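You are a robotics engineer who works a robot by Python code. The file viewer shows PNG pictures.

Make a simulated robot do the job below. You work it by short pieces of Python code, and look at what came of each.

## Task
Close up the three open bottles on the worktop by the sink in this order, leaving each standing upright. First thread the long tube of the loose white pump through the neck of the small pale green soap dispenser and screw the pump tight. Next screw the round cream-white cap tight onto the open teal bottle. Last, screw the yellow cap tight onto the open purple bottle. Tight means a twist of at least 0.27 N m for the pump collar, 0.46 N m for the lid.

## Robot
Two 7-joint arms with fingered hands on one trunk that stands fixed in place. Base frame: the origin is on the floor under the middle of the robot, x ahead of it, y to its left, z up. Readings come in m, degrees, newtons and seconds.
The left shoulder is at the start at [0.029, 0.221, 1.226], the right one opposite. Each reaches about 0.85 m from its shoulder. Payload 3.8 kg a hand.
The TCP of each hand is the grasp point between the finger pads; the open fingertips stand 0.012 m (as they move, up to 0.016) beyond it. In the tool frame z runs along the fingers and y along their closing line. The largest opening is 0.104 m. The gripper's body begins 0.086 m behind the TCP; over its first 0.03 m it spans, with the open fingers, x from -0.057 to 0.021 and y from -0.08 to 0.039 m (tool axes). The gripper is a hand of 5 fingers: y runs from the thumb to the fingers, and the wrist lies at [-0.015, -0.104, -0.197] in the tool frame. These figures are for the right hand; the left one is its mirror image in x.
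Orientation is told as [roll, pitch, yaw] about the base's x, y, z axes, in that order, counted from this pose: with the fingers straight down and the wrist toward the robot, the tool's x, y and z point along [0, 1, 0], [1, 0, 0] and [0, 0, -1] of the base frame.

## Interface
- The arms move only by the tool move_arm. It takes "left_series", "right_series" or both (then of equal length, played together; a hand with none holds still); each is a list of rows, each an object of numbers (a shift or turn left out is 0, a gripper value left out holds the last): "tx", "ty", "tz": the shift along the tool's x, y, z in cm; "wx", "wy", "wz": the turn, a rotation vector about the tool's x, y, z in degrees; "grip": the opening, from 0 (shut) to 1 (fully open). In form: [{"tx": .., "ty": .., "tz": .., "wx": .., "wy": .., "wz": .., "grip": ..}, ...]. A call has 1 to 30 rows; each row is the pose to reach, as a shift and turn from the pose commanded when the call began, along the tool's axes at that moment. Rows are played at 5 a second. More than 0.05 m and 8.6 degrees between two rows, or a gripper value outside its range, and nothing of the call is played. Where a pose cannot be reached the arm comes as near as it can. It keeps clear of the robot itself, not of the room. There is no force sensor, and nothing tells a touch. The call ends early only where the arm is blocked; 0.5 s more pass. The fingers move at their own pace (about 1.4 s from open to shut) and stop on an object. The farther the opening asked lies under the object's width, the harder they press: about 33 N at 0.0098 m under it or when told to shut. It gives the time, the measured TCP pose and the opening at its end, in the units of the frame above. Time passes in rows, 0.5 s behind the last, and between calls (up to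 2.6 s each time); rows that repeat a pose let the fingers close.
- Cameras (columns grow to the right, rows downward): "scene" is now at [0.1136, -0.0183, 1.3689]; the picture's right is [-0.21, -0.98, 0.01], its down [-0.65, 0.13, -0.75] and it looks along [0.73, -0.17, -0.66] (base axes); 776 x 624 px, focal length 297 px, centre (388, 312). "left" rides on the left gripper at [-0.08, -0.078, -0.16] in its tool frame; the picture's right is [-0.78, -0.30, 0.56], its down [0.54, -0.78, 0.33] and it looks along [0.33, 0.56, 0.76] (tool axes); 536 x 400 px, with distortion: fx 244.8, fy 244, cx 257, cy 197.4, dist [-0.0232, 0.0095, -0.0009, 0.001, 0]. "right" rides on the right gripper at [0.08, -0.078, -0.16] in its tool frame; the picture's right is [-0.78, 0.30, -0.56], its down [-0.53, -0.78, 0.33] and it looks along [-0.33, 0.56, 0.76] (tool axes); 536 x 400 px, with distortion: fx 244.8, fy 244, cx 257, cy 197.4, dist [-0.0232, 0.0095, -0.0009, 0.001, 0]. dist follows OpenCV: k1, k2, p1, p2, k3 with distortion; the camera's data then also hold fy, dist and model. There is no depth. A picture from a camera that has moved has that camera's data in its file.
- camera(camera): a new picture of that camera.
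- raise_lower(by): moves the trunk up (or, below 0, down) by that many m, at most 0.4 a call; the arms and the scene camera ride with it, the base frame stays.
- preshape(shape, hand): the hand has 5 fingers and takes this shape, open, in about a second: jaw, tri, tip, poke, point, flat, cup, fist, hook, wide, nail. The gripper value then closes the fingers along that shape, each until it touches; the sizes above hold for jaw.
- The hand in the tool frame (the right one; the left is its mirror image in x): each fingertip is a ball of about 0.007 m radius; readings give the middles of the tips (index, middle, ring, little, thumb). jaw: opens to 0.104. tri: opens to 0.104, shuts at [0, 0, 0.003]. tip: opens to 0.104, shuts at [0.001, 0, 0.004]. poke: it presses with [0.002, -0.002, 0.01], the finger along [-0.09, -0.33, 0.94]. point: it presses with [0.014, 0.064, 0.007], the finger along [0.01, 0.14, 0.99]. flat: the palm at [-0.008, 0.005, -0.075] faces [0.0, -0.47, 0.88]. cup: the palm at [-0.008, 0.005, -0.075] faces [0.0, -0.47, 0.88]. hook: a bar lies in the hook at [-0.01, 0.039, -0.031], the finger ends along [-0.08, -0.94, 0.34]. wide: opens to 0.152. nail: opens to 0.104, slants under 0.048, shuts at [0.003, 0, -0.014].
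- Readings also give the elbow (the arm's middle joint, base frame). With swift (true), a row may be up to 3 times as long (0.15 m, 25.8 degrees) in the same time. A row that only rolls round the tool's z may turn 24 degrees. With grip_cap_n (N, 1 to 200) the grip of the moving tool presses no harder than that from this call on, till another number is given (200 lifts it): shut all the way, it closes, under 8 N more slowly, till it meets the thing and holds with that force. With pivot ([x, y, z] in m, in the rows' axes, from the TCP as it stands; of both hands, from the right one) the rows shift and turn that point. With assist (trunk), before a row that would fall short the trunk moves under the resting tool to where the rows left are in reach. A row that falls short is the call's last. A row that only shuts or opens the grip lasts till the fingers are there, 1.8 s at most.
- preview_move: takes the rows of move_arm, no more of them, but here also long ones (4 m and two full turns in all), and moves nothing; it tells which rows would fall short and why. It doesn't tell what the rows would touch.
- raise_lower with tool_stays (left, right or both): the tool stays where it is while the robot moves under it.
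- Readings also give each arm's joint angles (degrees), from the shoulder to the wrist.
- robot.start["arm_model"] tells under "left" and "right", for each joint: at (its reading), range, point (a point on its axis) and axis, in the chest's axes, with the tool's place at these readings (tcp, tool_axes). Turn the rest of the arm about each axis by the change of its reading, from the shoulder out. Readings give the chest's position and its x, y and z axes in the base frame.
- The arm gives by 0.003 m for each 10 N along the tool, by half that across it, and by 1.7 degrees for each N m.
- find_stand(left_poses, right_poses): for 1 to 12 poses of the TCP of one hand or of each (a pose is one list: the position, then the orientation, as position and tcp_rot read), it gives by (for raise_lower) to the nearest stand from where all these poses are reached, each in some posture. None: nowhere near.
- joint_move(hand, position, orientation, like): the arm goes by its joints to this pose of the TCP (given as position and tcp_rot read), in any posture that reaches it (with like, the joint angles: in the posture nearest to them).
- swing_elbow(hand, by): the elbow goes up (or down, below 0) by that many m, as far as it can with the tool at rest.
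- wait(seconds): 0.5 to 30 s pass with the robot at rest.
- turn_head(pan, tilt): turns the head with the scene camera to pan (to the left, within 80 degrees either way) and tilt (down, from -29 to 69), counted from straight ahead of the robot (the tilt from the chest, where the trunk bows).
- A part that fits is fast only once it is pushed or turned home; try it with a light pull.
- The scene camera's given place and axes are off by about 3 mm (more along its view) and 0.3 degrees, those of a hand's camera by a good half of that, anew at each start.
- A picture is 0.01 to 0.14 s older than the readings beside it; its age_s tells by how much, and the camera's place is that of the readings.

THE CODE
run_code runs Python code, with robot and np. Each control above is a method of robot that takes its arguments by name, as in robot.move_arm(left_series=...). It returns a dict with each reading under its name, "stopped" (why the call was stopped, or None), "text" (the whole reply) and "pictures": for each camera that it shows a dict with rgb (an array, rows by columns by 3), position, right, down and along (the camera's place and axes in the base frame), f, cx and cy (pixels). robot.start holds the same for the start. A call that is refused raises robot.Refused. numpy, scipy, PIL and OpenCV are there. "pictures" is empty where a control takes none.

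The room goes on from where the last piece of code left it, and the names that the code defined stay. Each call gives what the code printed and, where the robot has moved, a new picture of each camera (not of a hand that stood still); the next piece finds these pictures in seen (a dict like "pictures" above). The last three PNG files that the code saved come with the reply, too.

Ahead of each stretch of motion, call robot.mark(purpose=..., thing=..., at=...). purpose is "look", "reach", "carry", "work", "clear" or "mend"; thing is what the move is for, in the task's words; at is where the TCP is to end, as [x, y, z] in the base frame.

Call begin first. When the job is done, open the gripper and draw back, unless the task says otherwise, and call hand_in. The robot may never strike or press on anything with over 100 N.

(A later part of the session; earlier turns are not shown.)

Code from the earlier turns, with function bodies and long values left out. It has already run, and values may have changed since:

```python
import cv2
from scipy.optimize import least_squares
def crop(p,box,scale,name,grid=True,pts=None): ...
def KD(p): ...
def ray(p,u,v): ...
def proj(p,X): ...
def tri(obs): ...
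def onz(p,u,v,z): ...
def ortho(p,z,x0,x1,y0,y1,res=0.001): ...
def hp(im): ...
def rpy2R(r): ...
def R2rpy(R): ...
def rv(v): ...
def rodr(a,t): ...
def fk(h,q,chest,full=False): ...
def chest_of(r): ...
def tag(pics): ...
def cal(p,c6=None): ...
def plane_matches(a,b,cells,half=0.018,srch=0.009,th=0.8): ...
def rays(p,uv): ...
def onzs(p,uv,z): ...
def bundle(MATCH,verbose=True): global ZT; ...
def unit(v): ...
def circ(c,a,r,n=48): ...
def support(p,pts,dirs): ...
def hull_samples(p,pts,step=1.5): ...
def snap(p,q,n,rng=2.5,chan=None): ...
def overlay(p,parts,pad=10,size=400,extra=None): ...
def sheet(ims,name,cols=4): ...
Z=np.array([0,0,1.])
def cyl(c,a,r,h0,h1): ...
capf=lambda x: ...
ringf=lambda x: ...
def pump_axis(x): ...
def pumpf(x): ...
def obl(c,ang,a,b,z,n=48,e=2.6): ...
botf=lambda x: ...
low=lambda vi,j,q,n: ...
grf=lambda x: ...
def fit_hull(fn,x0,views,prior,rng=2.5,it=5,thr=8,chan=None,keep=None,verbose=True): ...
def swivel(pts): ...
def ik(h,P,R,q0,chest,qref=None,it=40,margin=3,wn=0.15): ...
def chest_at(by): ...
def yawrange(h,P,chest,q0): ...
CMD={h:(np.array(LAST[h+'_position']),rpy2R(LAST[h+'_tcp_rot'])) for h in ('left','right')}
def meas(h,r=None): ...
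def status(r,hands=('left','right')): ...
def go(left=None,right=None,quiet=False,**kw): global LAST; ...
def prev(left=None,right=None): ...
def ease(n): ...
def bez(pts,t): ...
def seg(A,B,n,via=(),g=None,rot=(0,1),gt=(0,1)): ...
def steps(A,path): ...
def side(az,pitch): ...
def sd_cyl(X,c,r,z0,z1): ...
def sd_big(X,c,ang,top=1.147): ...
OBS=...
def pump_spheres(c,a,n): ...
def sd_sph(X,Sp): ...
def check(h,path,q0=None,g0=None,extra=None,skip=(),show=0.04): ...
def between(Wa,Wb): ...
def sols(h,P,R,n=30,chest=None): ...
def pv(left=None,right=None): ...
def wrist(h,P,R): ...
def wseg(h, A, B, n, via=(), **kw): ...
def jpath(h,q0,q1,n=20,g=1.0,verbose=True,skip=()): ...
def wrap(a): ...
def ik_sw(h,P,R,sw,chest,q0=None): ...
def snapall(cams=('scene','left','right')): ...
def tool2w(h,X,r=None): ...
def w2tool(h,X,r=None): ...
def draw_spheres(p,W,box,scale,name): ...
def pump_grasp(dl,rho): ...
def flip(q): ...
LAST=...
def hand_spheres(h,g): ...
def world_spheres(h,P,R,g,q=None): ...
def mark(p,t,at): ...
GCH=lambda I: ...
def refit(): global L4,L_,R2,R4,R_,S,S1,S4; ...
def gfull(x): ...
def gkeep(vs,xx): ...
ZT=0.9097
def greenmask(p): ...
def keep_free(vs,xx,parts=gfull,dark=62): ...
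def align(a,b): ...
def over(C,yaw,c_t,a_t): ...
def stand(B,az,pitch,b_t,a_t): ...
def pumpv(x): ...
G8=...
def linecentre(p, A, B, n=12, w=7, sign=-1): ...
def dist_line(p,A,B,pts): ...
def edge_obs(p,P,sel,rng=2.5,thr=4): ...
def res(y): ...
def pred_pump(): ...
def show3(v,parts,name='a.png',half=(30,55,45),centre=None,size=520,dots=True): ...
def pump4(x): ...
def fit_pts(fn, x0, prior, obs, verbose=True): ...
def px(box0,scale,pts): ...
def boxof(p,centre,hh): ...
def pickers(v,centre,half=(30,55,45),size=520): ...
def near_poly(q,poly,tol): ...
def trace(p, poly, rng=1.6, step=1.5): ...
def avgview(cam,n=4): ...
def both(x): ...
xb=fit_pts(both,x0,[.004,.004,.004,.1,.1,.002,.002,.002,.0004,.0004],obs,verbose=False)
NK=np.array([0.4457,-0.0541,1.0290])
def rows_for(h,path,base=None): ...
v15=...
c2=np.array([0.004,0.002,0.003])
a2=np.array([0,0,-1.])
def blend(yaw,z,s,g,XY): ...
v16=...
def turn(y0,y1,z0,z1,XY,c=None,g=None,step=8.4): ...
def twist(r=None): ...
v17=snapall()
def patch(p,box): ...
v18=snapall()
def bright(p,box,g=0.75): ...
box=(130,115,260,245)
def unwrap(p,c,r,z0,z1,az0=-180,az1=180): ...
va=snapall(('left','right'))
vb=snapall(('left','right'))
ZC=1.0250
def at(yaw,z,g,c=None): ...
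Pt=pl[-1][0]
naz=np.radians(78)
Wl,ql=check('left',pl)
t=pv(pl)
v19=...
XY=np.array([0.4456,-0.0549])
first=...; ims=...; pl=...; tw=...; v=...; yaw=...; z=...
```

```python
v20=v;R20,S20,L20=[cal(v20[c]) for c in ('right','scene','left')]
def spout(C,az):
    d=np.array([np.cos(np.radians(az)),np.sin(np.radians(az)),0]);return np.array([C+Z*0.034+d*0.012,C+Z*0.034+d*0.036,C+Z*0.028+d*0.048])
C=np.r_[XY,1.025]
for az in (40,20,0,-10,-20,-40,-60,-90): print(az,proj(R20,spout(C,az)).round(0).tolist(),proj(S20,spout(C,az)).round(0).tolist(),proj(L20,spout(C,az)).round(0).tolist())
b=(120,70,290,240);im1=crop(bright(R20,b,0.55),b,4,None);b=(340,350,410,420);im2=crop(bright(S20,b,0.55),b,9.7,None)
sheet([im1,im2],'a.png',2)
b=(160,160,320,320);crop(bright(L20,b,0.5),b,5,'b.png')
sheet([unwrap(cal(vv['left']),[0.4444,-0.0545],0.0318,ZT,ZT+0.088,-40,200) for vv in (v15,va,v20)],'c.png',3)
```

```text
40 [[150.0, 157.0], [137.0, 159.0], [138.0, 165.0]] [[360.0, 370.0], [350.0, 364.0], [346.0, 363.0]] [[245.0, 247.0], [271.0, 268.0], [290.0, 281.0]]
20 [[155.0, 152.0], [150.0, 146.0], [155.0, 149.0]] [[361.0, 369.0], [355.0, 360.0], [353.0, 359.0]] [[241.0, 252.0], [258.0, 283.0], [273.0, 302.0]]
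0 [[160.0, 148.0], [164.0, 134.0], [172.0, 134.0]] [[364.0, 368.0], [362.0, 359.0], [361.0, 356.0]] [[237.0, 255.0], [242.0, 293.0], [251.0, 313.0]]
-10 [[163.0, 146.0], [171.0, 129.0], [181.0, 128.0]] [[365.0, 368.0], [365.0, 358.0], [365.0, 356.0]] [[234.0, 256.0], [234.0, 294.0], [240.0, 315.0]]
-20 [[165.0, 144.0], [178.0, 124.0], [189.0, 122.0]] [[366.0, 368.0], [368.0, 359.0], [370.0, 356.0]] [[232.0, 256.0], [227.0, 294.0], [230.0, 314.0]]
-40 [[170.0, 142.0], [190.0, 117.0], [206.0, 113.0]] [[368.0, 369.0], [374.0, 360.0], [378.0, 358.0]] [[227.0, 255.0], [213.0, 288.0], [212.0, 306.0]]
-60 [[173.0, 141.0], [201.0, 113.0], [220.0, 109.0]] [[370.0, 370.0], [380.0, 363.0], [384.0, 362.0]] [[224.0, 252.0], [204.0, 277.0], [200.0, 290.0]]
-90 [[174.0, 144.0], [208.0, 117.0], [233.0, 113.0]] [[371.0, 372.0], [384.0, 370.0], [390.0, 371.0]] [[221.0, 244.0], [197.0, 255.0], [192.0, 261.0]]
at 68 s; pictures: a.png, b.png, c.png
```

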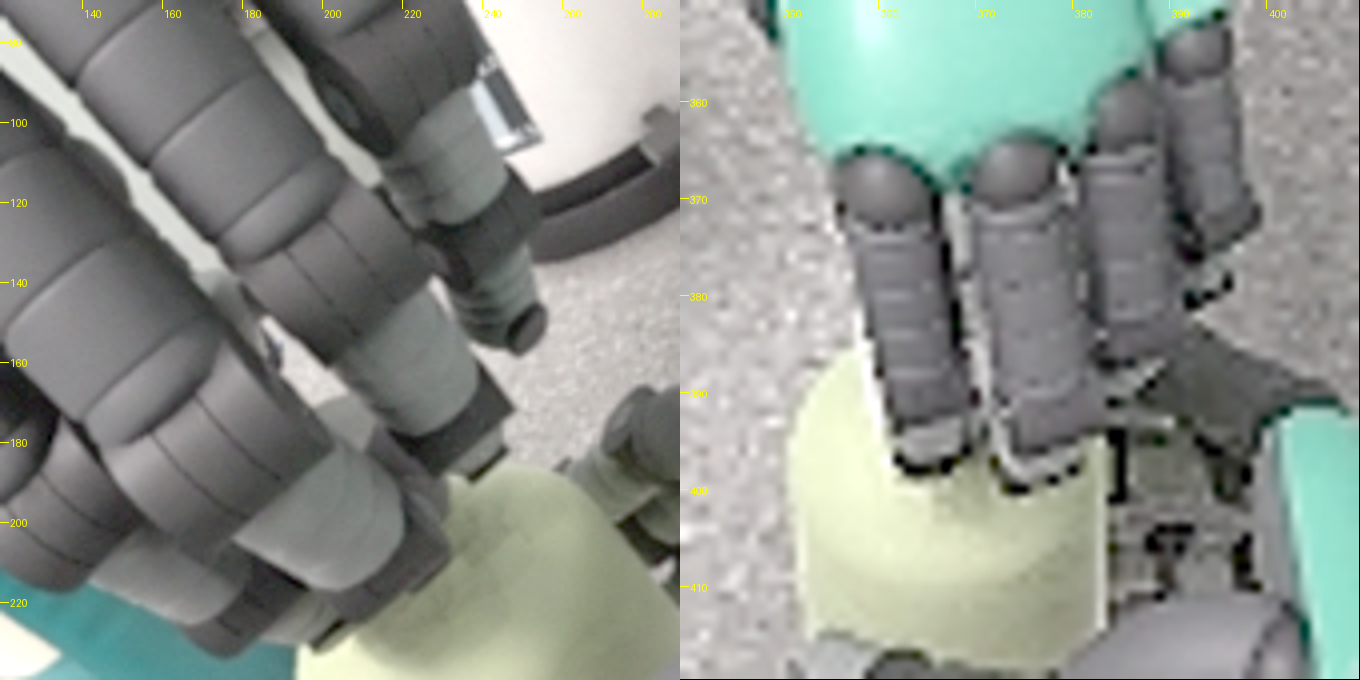

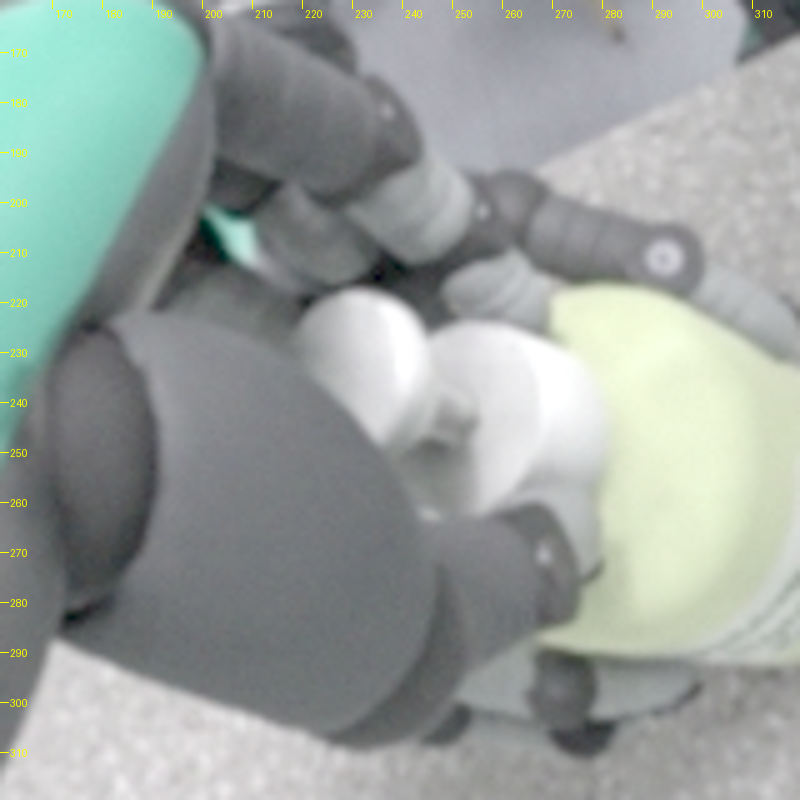

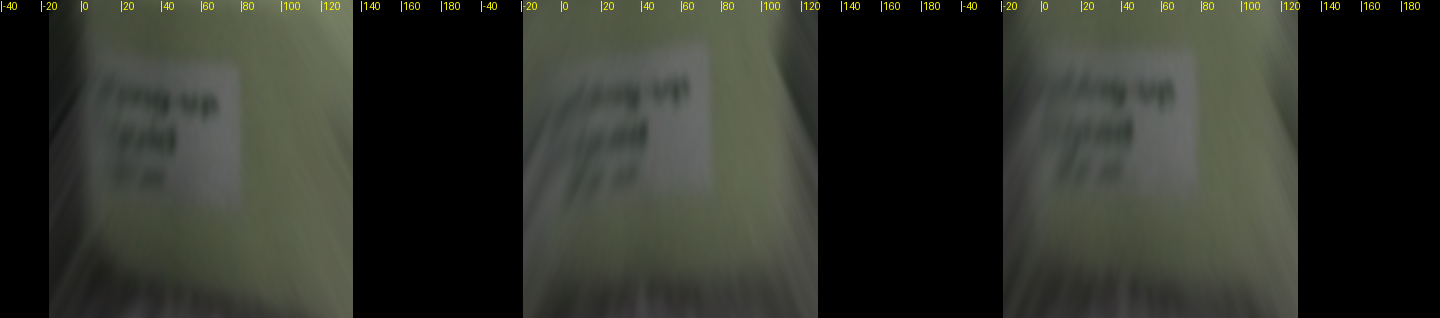

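```python
pl=[at(-172,1.0245,0.36),at(-172,1.027,0.48),at(-171,1.043,0.5),at(-167,1.063,0.5),at(-160,1.078,0.5),at(-152,1.084,0.5)]
Pt=pl[-1][0];pl+=[(Pt,rpy2R([0,0,y]),0.5) for y in (-136,-114,-92,-70,-48,-30)]
t=pv(pl);print(t)
mark('reach','white pump',at(20,1.024,0)[0]);r=go(pl)
v21=snapall();C=np.r_[XY,1.0243]
show3(v21,[],half=(45,100,75),centre=C+[0,0,0.02]);show3(v21,[both(np.r_[C,0,0,xb[5:]])[0],np.vstack([circ(p,Z,0.002) for p in spout(C,-90)[1:]])],'b.png',half=(45,100,75),centre=C+[0,0,0.02])
```

```text
['every row is in reach']
t 71.1 stopped None
left [ 0.4447 -0.0511  1.0876] [-0.1, -0.2, -30.1] open 0.052 err mm [-0.8 -0.7  0.6] deg [-0.19 -0.12 -0.1 ] q [105.7, 24.5, -112.8, 109.4, 61.1, -50.8, 69.7]
right [ 0.4485 -0.0522  0.9653] [69.9, -0.7, -35.0] open 0.0504 err mm [-0.1 -0.2  0.9] deg [-0.03  0.18 -0.  ] q [12.4, 44.5, -60.4, 111.0, 131.5, 40.9, -12.1]
at 71 s; pictures: scene, left, a.png, b.png
```

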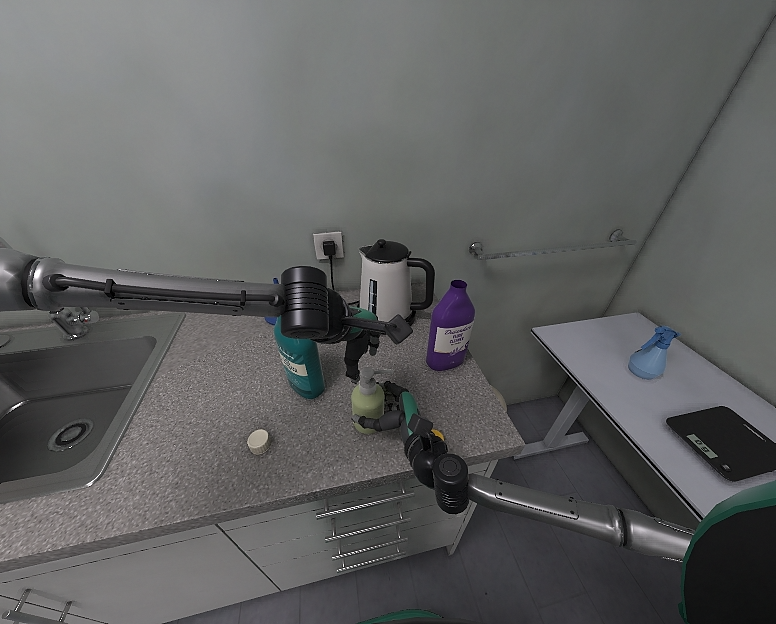

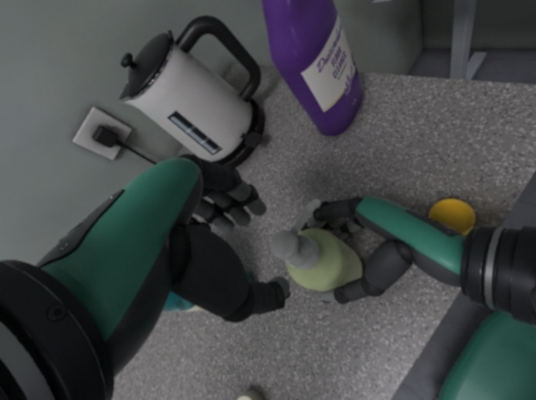

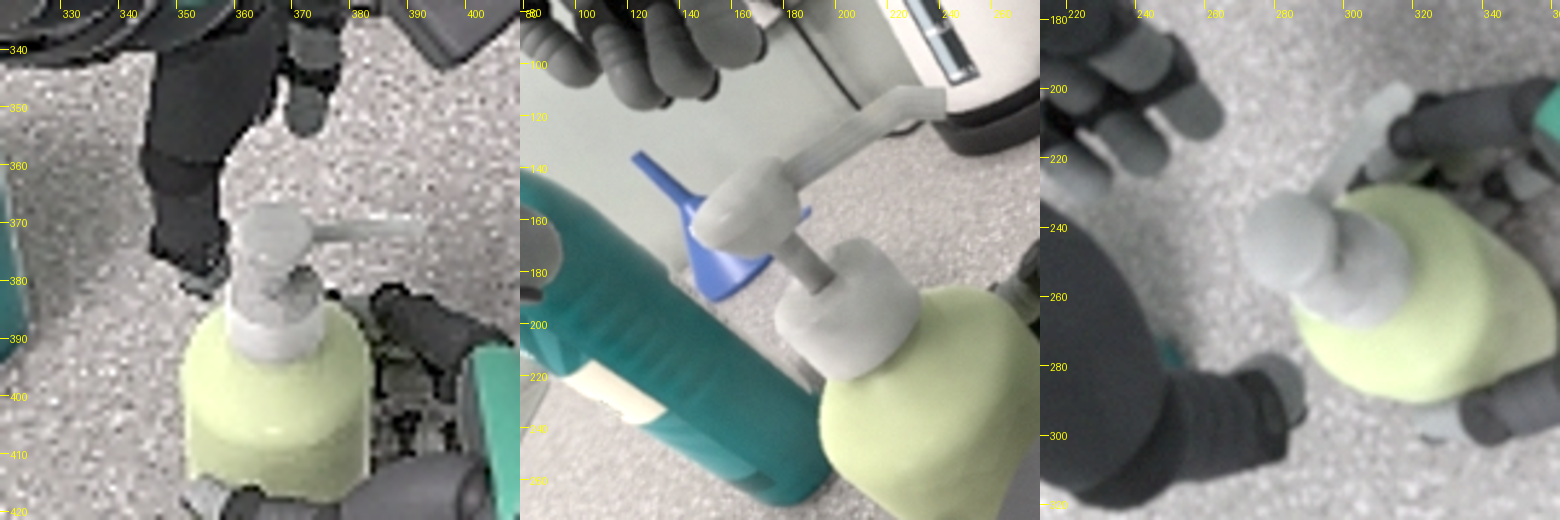

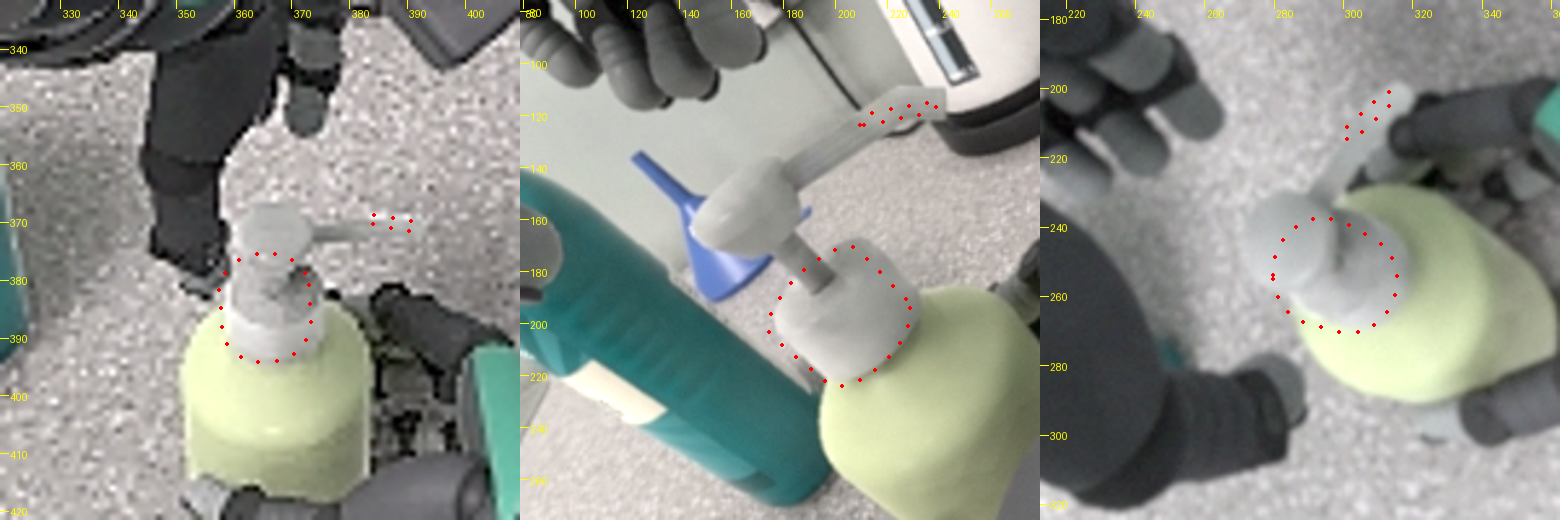

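```python
box=(135,125,245,235)
ims=[crop(bright(v['right'],box),box,6,None) for v in (v16,v19,v21)]
sheet(ims,'a.png',3)
S21,R21,L21=[cal(v21[c]) for c in ('scene','right','left')]
g1=G8.copy();vs=[S21,R21,L21]
G21=fit_hull(lambda x:gfull(x)[:1],g1,vs,[.003,.003,.002,.0002,.0005,.0005,.0002,.0005,.03,.03],chan=GCH,thr=8,rng=3)
print(G21[:3]+unit([G21[8],G21[9],1])*0.115)
def pump5(x):
    c=x[:3];a=unit([x[3],x[4],1]);return [cyl(c,a,0.015,-0.0093,0.0093), np.vstack([cyl(c,a,0.0113,0.033,0.038),circ(c+a*0.026,a,0.008)])]
x21=fit_hull(pump5,np.r_[C,0,0],vs,[.003,.003,.003,.05,.05],thr=8,rng=3)
show3(v21,pump5(x21)+gfull(G21)[:1],'b.png',half=(35,70,55),centre=C+[0,0,0.005])
```

```text
fit [ 0.445  -0.0553  0.9115  0.0317  0.0848  0.1049  0.013   0.1192 -0.0257 -0.034 ] med px 0.17 n 111
[ 0.4421 -0.0592  1.0264]
fit [ 0.4433 -0.0584  1.026   0.011  -0.0208] med px 0.65 n 327
at 71 s; pictures: a.png, b.png
```

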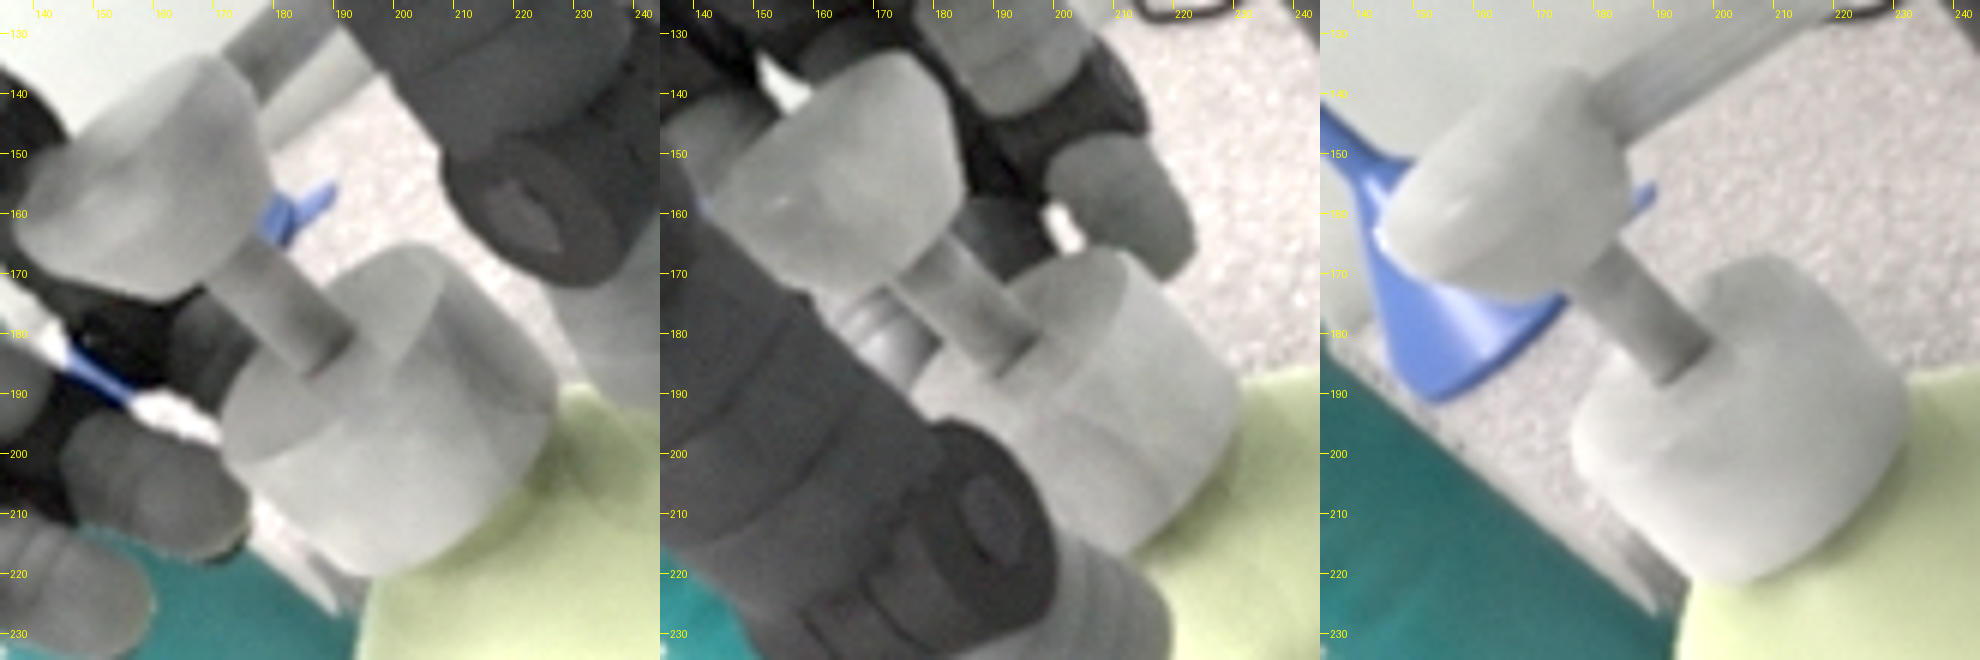

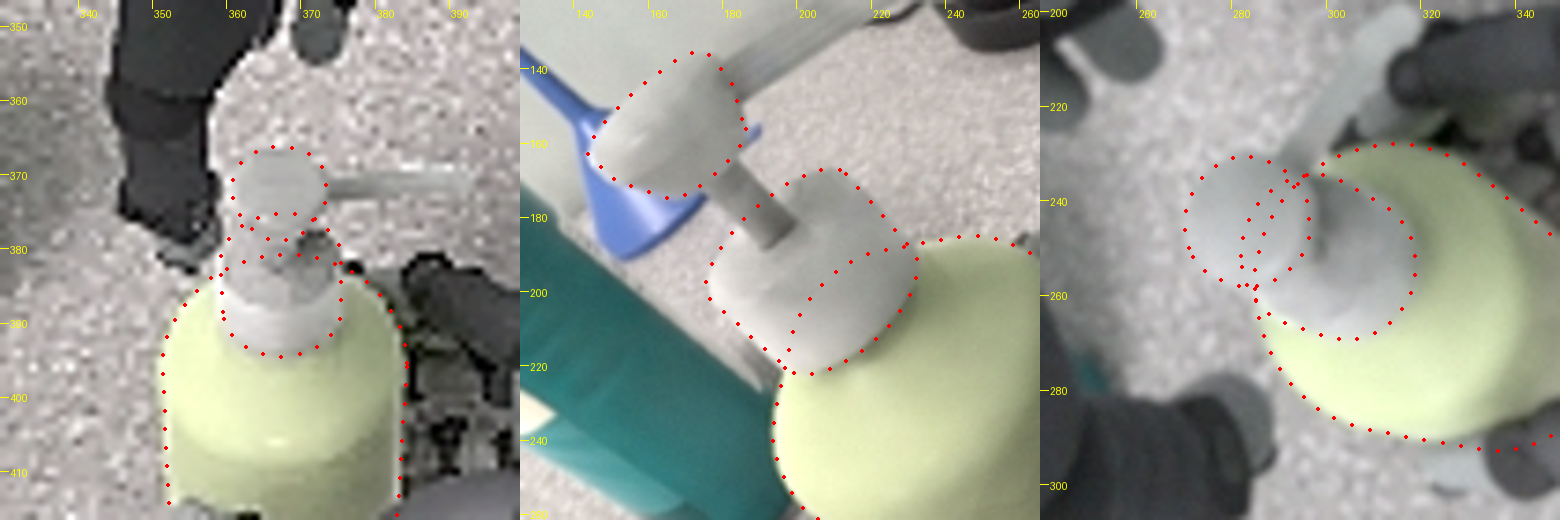

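```python
XY=np.array([0.4443,-0.0566]);ZC=1.0252
pl=[at(y,z,0.5) for y,z in ((-22,1.080),(-14,1.071),(-6,1.058),(2,1.045),(10,1.035),(17,1.028),(22,ZC))]
naz=np.radians(-90);OBS['pump']=lambda X:sd_sph(X,pump_spheres(np.r_[XY,ZC],Z,np.array([np.cos(naz),np.sin(naz),0])))
Wl,ql=check('left',pl);between(Wl,[world_spheres('right',*meas('right'),0.5,LAST['right_joint angles'])])
yaw=22;z=ZC;mark('reach','white pump',pl[-1][0])
r=go(pl+[at(yaw,z,g) for g in (0.36,0.25,0.14,0.14)],quiet=True);print('closed',twist(),r['left_opening'])
v=snapall();ims=[crop(bright(v['left'],(195,175,345,325)),(195,175,345,325),2.6,None)]
mark('work','white pump',CMD['left'][0])
def spout_rel(p):
    return None
for k in range(2):
    pl=turn(yaw,yaw-33,z,z-0.0006,XY);yaw-=33;z-=0.0006
    r=go(pl,quiet=True);tw=twist();print(yaw,tw,np.round((meas('left')[0]-CMD['left'][0])*1000,1),np.round((meas('right')[0]-CMD['right'][0])*1000,1),r['left_opening'],r['right_opening'])
    v=snapall();ims+=[crop(bright(v['left'],(195,175,345,325)),(195,175,345,325),2.6,None)]
    if r['stopped'] or tw[0]-tw[1]>0.55: break
sheet(ims,'a.png',3)
```

```text
left ik worst 0.0000 q [  88.    7. -105.   95.   52.  -90.  115.] {'green': (0.0089, 6, 17), 'pump': (0.0083, 6, 17)}
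hand-hand 0.0259 6
closed [-0.1, -0.1] 0.0241
-11 [0.0, -0.1] [ 0.7 -0.8  1.4] [0.2 0.3 0.8] 0.0218 0.0506
-44 [0.2, -0.1] [ 0.1 -0.9  1.3] [0.5 0.1 0.8] 0.022 0.0506
at 78 s; pictures: scene, left, a.png
```

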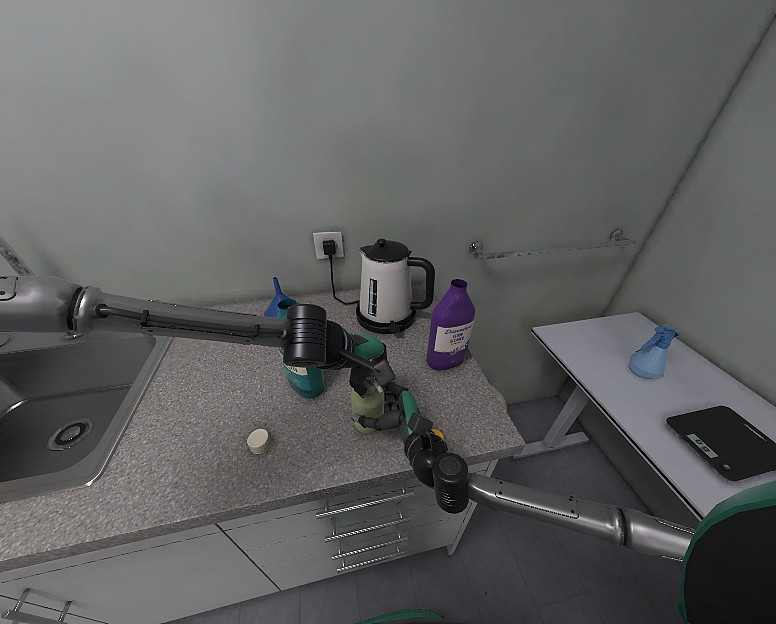

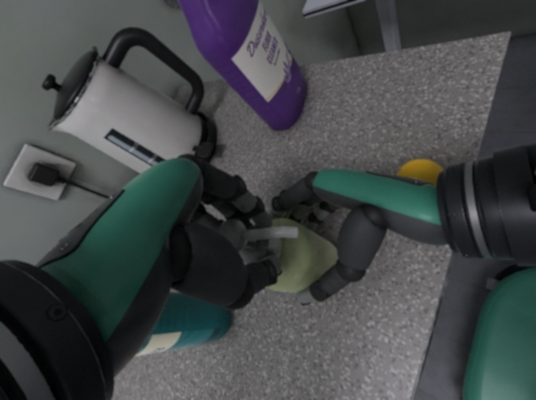

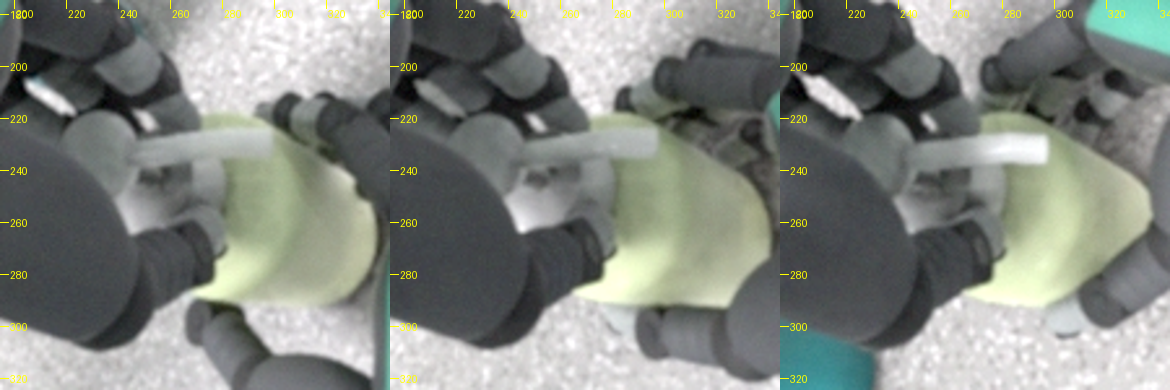

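```python
def spout_edge(p):
    I=p['rgb'].astype(np.float32)[215:255,286:293].mean(1);s=(I[:,1]-I[:,2])/I[:,1]
    k=len(s)-1
    while k>0 and s[k]>0.6*s[-6:].mean(): k-=1
    return 215+k
e0=spout_edge(v['left']);print('edge',e0);ims=[]
while yaw>-165:
    d=min(42,yaw+172);pl=turn(yaw,yaw-d,z,z-0.0004,XY);yaw-=d;z-=0.0004
    r=go(pl,quiet=True);tw=twist();v=snapall();e=spout_edge(v['left'])
    print(yaw,tw,np.round((meas('left')[0]-CMD['left'][0])*1000,1),np.round((meas('right')[0]-CMD['right'][0])*1000,1),r['left_opening'],r['right_opening'],e)
    ims+=[crop(bright(v['left'],(195,175,345,325)),(195,175,345,325),2.6,None)]
    if r['stopped'] or tw[0]-tw[1]>0.6 or e<e0-5: break
sheet(ims,'a.png',4)
```

```text
edge 238
-86 [0.2, -0.4] [ 0.1 -0.7  1.7] [-0.3  0.5  0.8] 0.0214 0.0506 223
at 79 s; pictures: scene, left, a.png
```

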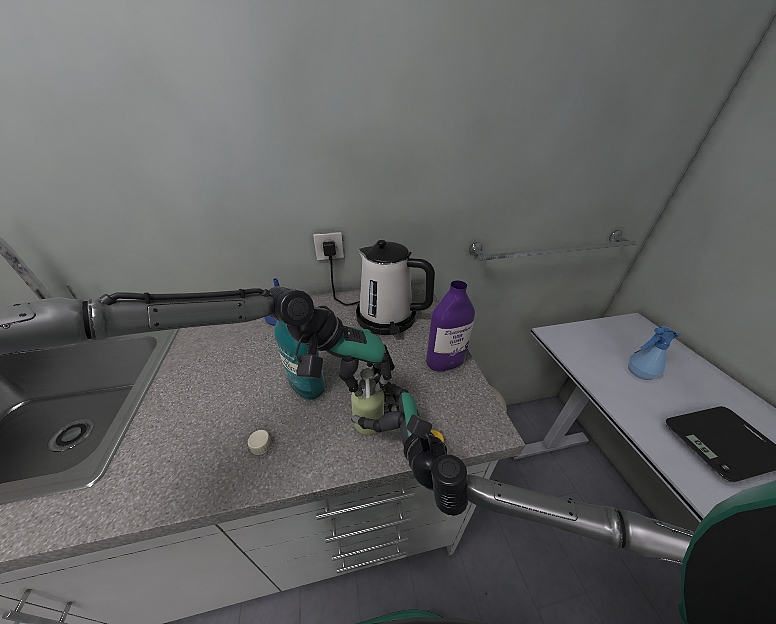

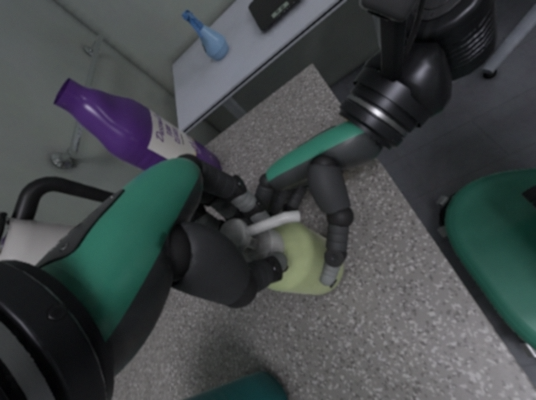

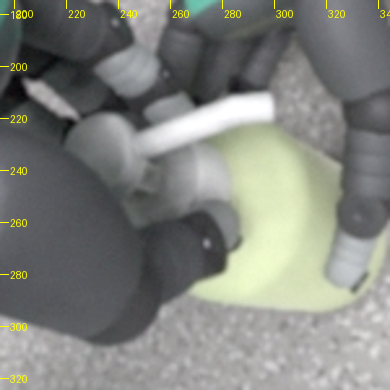

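```python
print(LAST['text']);v22=v
def spout_az(v,az0,tip_px,cam='left'):
    p=cal(v[cam]);C=np.r_[XY,1.0235];best=min(np.arange(az0-60,az0+60,0.5),key=lambda a:np.linalg.norm(proj(p,spout(C,a))[2]-tip_px));return best,np.linalg.norm(proj(p,spout(C,best))[2]-tip_px)
print(spout_az(v,180,(297,215.5)))
show3(v,[],half=(40,90,70),centre=np.r_[XY,1.035])
```

```text
time: 79.4
left_position: [0.4403, -0.0556, 1.0283]
left_tcp_rot: [-0.2, 0.0, -85.8]
left_opening: 0.0214
left_shape: jaw
left_fingertips: [[-0.0068, 0.0194, 0.0048], [0.011, 0.0198, 0.0041], [0.0271, 0.0137, 0.0014], [0.0431, 0.0157, -0.0119], [-0.0066, -0.0168, 0.0019]]
left_joint angles: [92.9, 24.8, -110.2, 90.4, 112.9, -37.6, -33.6]
left_elbow: [0.2901, 0.3193, 1.3323]
right_position: [0.4483, -0.0515, 0.9652]
right_tcp_rot: [69.9, -0.8, -35.4]
right_opening: 0.0506
right_shape: jaw
right_fingertips: [[0.0049, 0.0325, 0.004], [-0.0113, 0.033, 0.0041], [-0.0265, 0.0345, 0.0006], [-0.0416, 0.0277, -0.0119], [0.0002, -0.0366, 0.003]]
right_joint angles: [12.2, 44.1, -60.5, 110.7, 131.2, 41.4, -12.0]
right_elbow: [0.0707, -0.4062, 1.1098]
left joints allow a turn about the tool's z of: [130.0, -10.0]
trunk travel left (down, up): [-0.4, 0.056]
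chest position: [-0.0269, -0.0012, 1.3324]
chest axes: [[1.0, 0.0, -0.0091], [0.0, 1.0, 0.0], [0.0091, 0.0, 1.0]]
head pan, tilt: [-12.1, 37.4]
(np.float64(174.0), np.float64(3.388339045489918))
at 79 s; pictures: a.png
```

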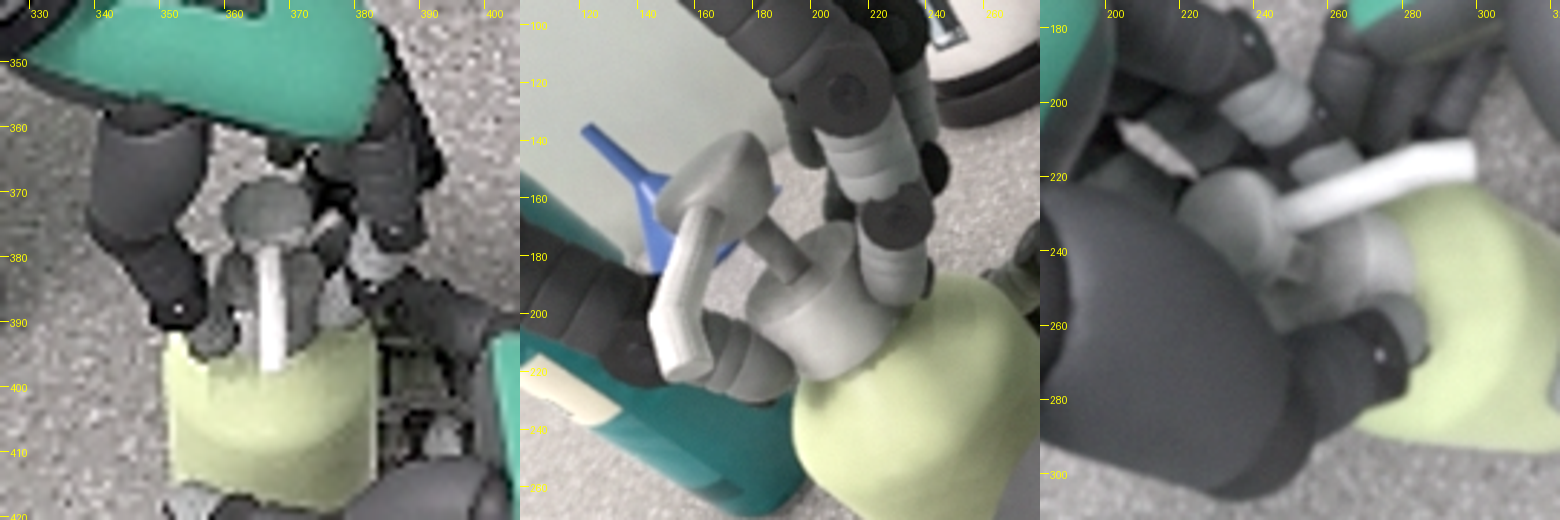

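```python
pl=[at(yaw,z,0.0)]+turn(yaw,yaw-17,z,z,XY,step=6);yaw-=17
r=go(pl);print(twist(),r['left_fingertips'],r['right_fingertips']);v=snapall();v23=v
show3(v,[],half=(40,90,70),centre=np.r_[XY,1.035])
```

```text
t 80.8 stopped None
left [ 0.4409 -0.0542  1.0286] [0.0, 0.0, -102.8] open 0.0204 err mm [ 0.  -0.4  2. ] deg [0.  0.  0.2] q [86.6, 22.3, -102.1, 81.6, 119.9, -51.6, -57.4]
right [ 0.4499 -0.0525  0.9641] [69.7, -0.6, -35.5] open 0.0506 err mm [ 1.3 -0.5 -0.3] deg [-0.14  0.37 -0.5 ] q [12.4, 44.1, -60.4, 110.7, 131.8, 41.5, -12.3]
[0.2, -0.5] [[-0.0077, 0.0136, 0.0033], [0.0111, 0.0207, 0.0036], [0.0271, 0.0137, 0.0014], [0.0431, 0.0157, -0.0119], [-0.0042, -0.0147, 0.0021]] [[0.0049, 0.0325, 0.004], [-0.0113, 0.033, 0.0041], [-0.0265, 0.0345, 0.0006], [-0.0416, 0.0277, -0.0119], [0.0013, -0.0349, 0.003]]
at 81 s; pictures: scene, left, a.png
```

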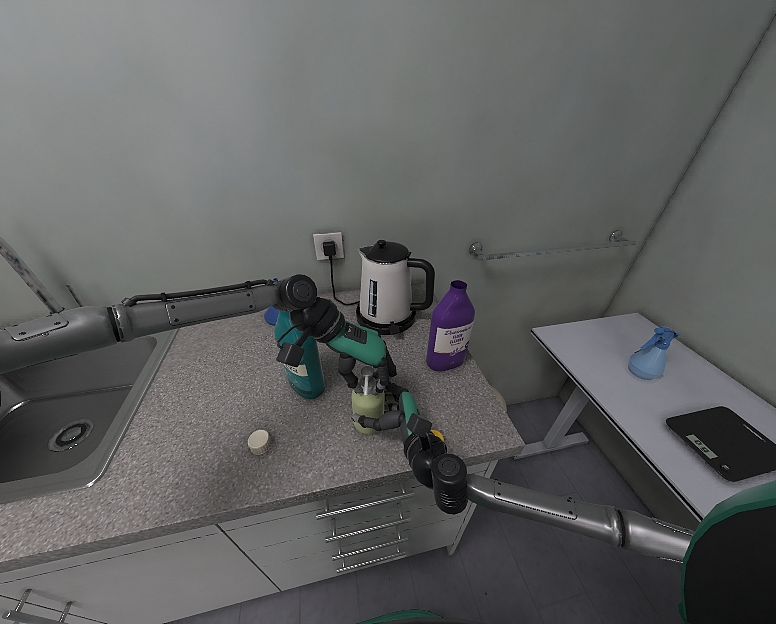

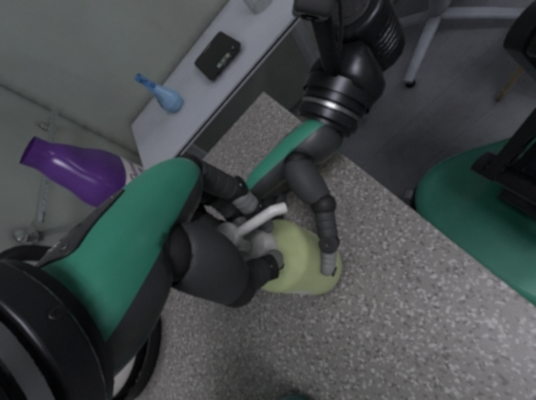

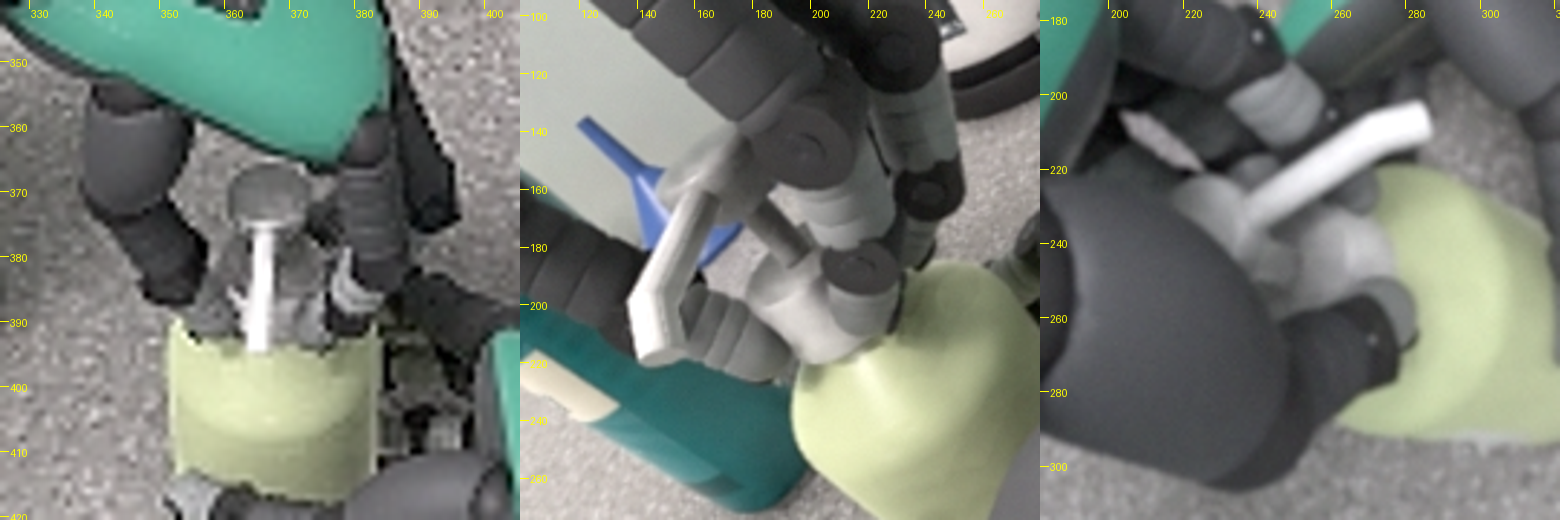

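```python
XW=0.93
def lift3d(p,uv):
    d=rays(p,uv);o=p['position'];t1=(ZT-o[2])/d[:,2];t1[t1<0]=9;t2=(XW-o[0])/d[:,0];t2[t2<0]=9
    return o+d*np.minimum(t1,t2)[:,None],t1<t2
def gray(p): 
    g=p['rgb'].astype(np.float32).mean(2);m=cv2.GaussianBlur(g,(0,0),6);return np.clip(128+250*(cv2.GaussianBlur(g,(0,0),0.7)-m)/(m+10),0,255).astype(np.uint8)
def cam_delta(p0,p1,h,mask=None,tcp=None,verbose=False,far=None):
    c0=cal(p0);g0,g1=gray(p0),gray(p1)
    pts=cv2.goodFeaturesToTrack(g0,1500,0.01,6,mask=mask)
    q,st,_=cv2.calcOpticalFlowPyrLK(g0,g1,pts,None,winSize=(17,17),maxLevel=2);b,st2,_=cv2.calcOpticalFlowPyrLK(g1,g0,q,None,winSize=(17,17),maxLevel=2)
    ok=(st[:,0]==1)&(st2[:,0]==1)&(np.linalg.norm(b-pts,axis=2)[:,0]<0.15);pts=pts[ok,0].astype(float);q=q[ok,0].astype(float)
    X,tab=lift3d(c0,pts);m=tab&(X[:,0]>0.335)&(X[:,1]>-0.345)&(X[:,1]<0.3)
    for f in ('teal','purple','kettle'):
        for t in np.linspace(0.3,1,15): m&=OBS[f](c0['position']+(X-c0['position'])*t)>0.004
    X=X[m];q=q[m];pts=pts[m]
    def moved(y):
        R=rv(y[3:]);c=dict(c0);c['position']=tcp+y[:3]/1000+R@(c0['position']-tcp)
        for k in ('right','down','along'): c[k]=R@c0[k]
        return c
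    s=least_squares(lambda y:(proj(moved(y),X)-q).ravel()/0.15,np.zeros(6)+1e-3,loss='cauchy',diff_step=None,x_scale=1.)
    s=least_squares(lambda y:(proj(moved(y),X)-q).ravel()/0.15,s.x,loss='cauchy')
    return s.x,len(X),0.15*np.median(np.abs(s.fun))
def handmask(h):
    m=np.full((400,536),255,np.uint8)
    poly=np.array([[255,175],[320,145],[390,180],[455,235],[536,235],[536,400],[375,400],[330,300],[250,335],[205,335],[180,250],[185,175]])
    if h=='left': poly=np.array([[290,175],[200,140],[130,180],[40,250],[0,250],[0,400],[130,400],[180,310],[260,340],[350,300],[345,220]])
    cv2.fillPoly(m,[poly.astype(np.int32)],0);return m
mR=handmask('right');mR[:250,:270]=0
tcpR=CMD['right'][0]
for nm,vv in (('16 free',v16),('19 free',v19),('17',v17),('18',v18),('pull',vb),('20',v20),('22',v22),('23',v23)):
    d,n,e=cam_delta(v21['right'],vv['right'],'right',mR,tcpR);print(nm,np.round(d,2),n,round(e,3))
```

```text
16 free [ 0.31  0.34  0.11 -0.04 -0.01 -0.02] 661 0.025
19 free [ 0.11  0.47  0.1  -0.04 -0.    0.01] 670 0.021
17 [-0.06  0.72 -0.23 -0.06  0.02 -0.06] 668 0.024
18 [ 0.52  0.24 -0.14  0.    0.07 -0.07] 672 0.021
pull [ 0.7   0.68  1.97  0.21 -0.01 -0.01] 640 0.033
20 [ 0.3   0.19 -0.19 -0.07 -0.   -0.1 ] 664 0.022
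22 [-0.1   0.59  0.01 -0.11 -0.03 -0.36] 662 0.03
23 [ 1.06 -0.11  0.18 -0.06  0.12 -0.56] 635 0.03
at 81 s; pictures: none, as the robot has not moved
```

```python
pl=turn(yaw,yaw-16,z,z,XY,step=6);yaw-=16
r=go(pl);print(twist(),r['left_fingertips'],r['right_fingertips']);v=snapall();v24=v
print(np.round(cam_delta(v21['right'],v['right'],'right',mR,tcpR)[0],2))
show3(v,[],half=(40,90,70),centre=np.r_[XY,1.035])
```

```text
t 82.0 stopped None
left [ 0.4401 -0.0531  1.0272] [-0.3, -0.3, -118.4] open 0.0197 err mm [-1.7 -0.2  0.6] deg [-0.12  0.41  0.6 ] q [85.1, 17.3, -99.7, 72.3, 125.4, -64.0, -75.3]
right [ 0.4499 -0.0533  0.9641] [69.8, -0.4, -35.7] open 0.0506 err mm [ 1.3 -1.3 -0.3] deg [ 0.06  0.48 -0.7 ] q [12.6, 44.5, -60.3, 111.4, 132.7, 41.6, -12.7]
[0.6, -0.7] [[-0.0061, 0.0091, 0.0011], [0.0089, 0.0221, 0.0042], [0.0292, 0.0127, -0.0004], [0.0431, 0.0157, -0.0119], [-0.004, -0.0108, 0.001]] [[0.0047, 0.0326, 0.0042], [-0.0113, 0.033, 0.0041], [-0.0265, 0.0345, 0.0006], [-0.0416, 0.0277, -0.0119], [0.0021, -0.0345, 0.0025]]
[ 2.04 -1.24  0.54  0.09  0.3  -0.63]
at 82 s; pictures: scene, left, a.png
```

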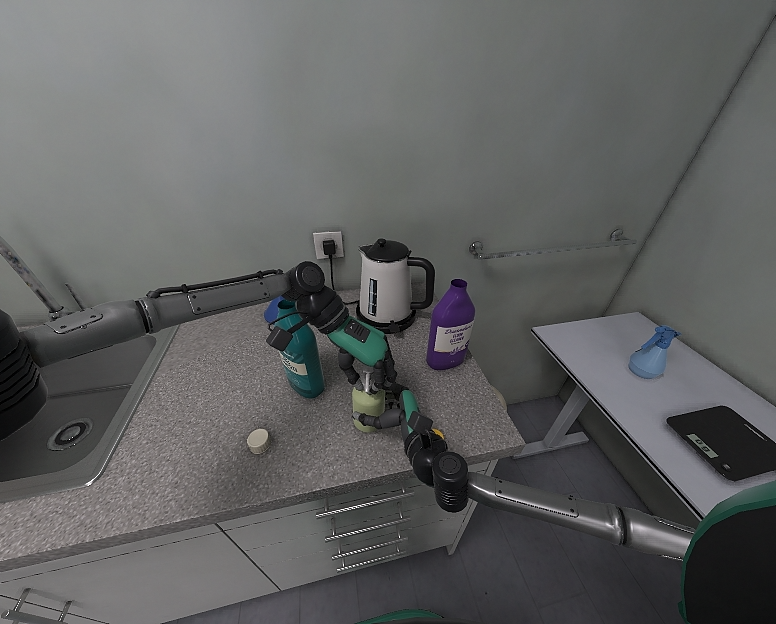

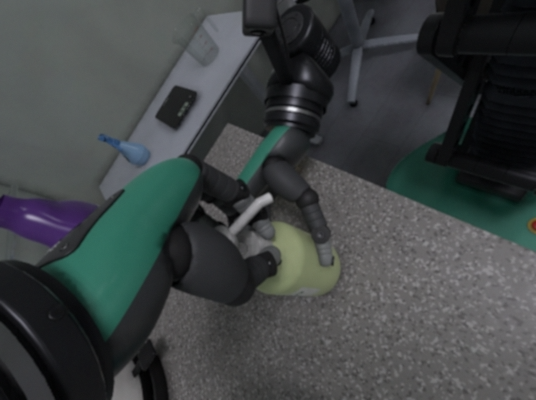

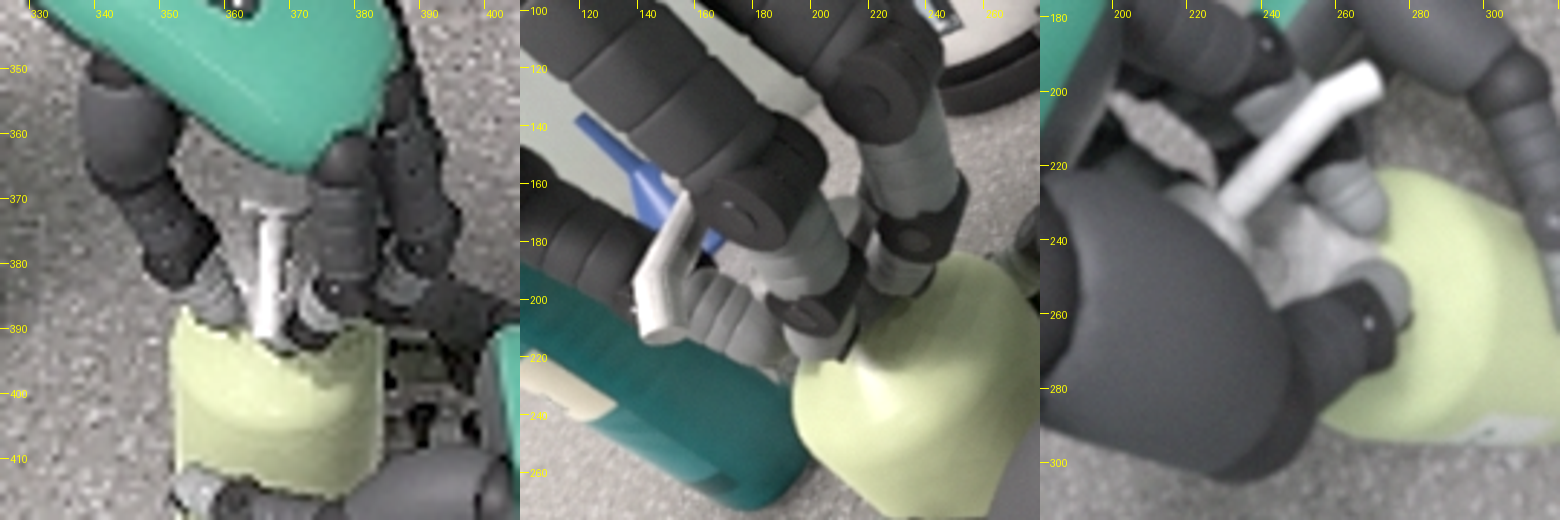

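```python
c2=np.array([0.0,0.001,0.003]);XY=np.array([0.4443,-0.0566]);z=1.0238
pl=[at(yaw+3,z,0.2,np.array([0.004,0.002,0.003])),at(yaw+3,z,0.4,np.array([0.004,0.002,0.003]))]+[at(y,z,0.55) for y in np.arange(yaw+9,-74,7.5)];yaw=float(np.arange(yaw+9,-74,7.5)[-1]);print(yaw)
Wl,ql=check('left',[at(yaw,z,1.0)],skip=('pump',));between(Wl,[world_spheres('right',*meas('right'),0.5,LAST['right_joint angles'])])
mark('reach','white pump',pl[-1][0]);r=go(pl)
v25=snapall();print(np.round(cam_delta(v21['right'],v25['right'],'right',mR,tcpR)[0],2))
vs=[cal(v25[c]) for c in ('scene','right','left')]
x25=fit_hull(pump5,np.r_[XY,1.024,0,0],vs,[.003,.003,.003,.05,.05],thr=8,rng=3);print(w2tool('left',x25[:3]))
show3(v25,pump5(x25),half=(40,90,70),centre=np.r_[XY,1.035])
```

```text
-80.0
left ik worst 0.0000 q [  95.   25. -112.   92.  108.  -35.  -23.] {'green': (0.0262, 0, 44)}
hand-hand 0.0088 0
t 84.7 stopped None
left [ 0.4445 -0.0569  1.0272] [0.0, -0.1, -79.7] open 0.0565 err mm [ 0.4 -1.3  0.4] deg [-0.1  -0.02  0.3 ] q [95.3, 24.6, -113.3, 92.3, 108.9, -33.2, -23.6]
right [ 0.4475 -0.0521  0.9654] [70.1, -0.8, -34.9] open 0.0499 err mm [-1.1 -0.1  1. ] deg [ 0.07 -0.02  0.1 ] q [12.3, 44.3, -60.4, 110.7, 131.0, 40.8, -11.7]
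[ 0.17  0.13  0.58  0.05 -0.12 -0.01]
fit [ 0.4464 -0.0566  1.023   0.1109  0.0389] med px 0.70 n 312
[0.0019 0.     0.0042]
at 85 s; pictures: scene, left, a.png
```

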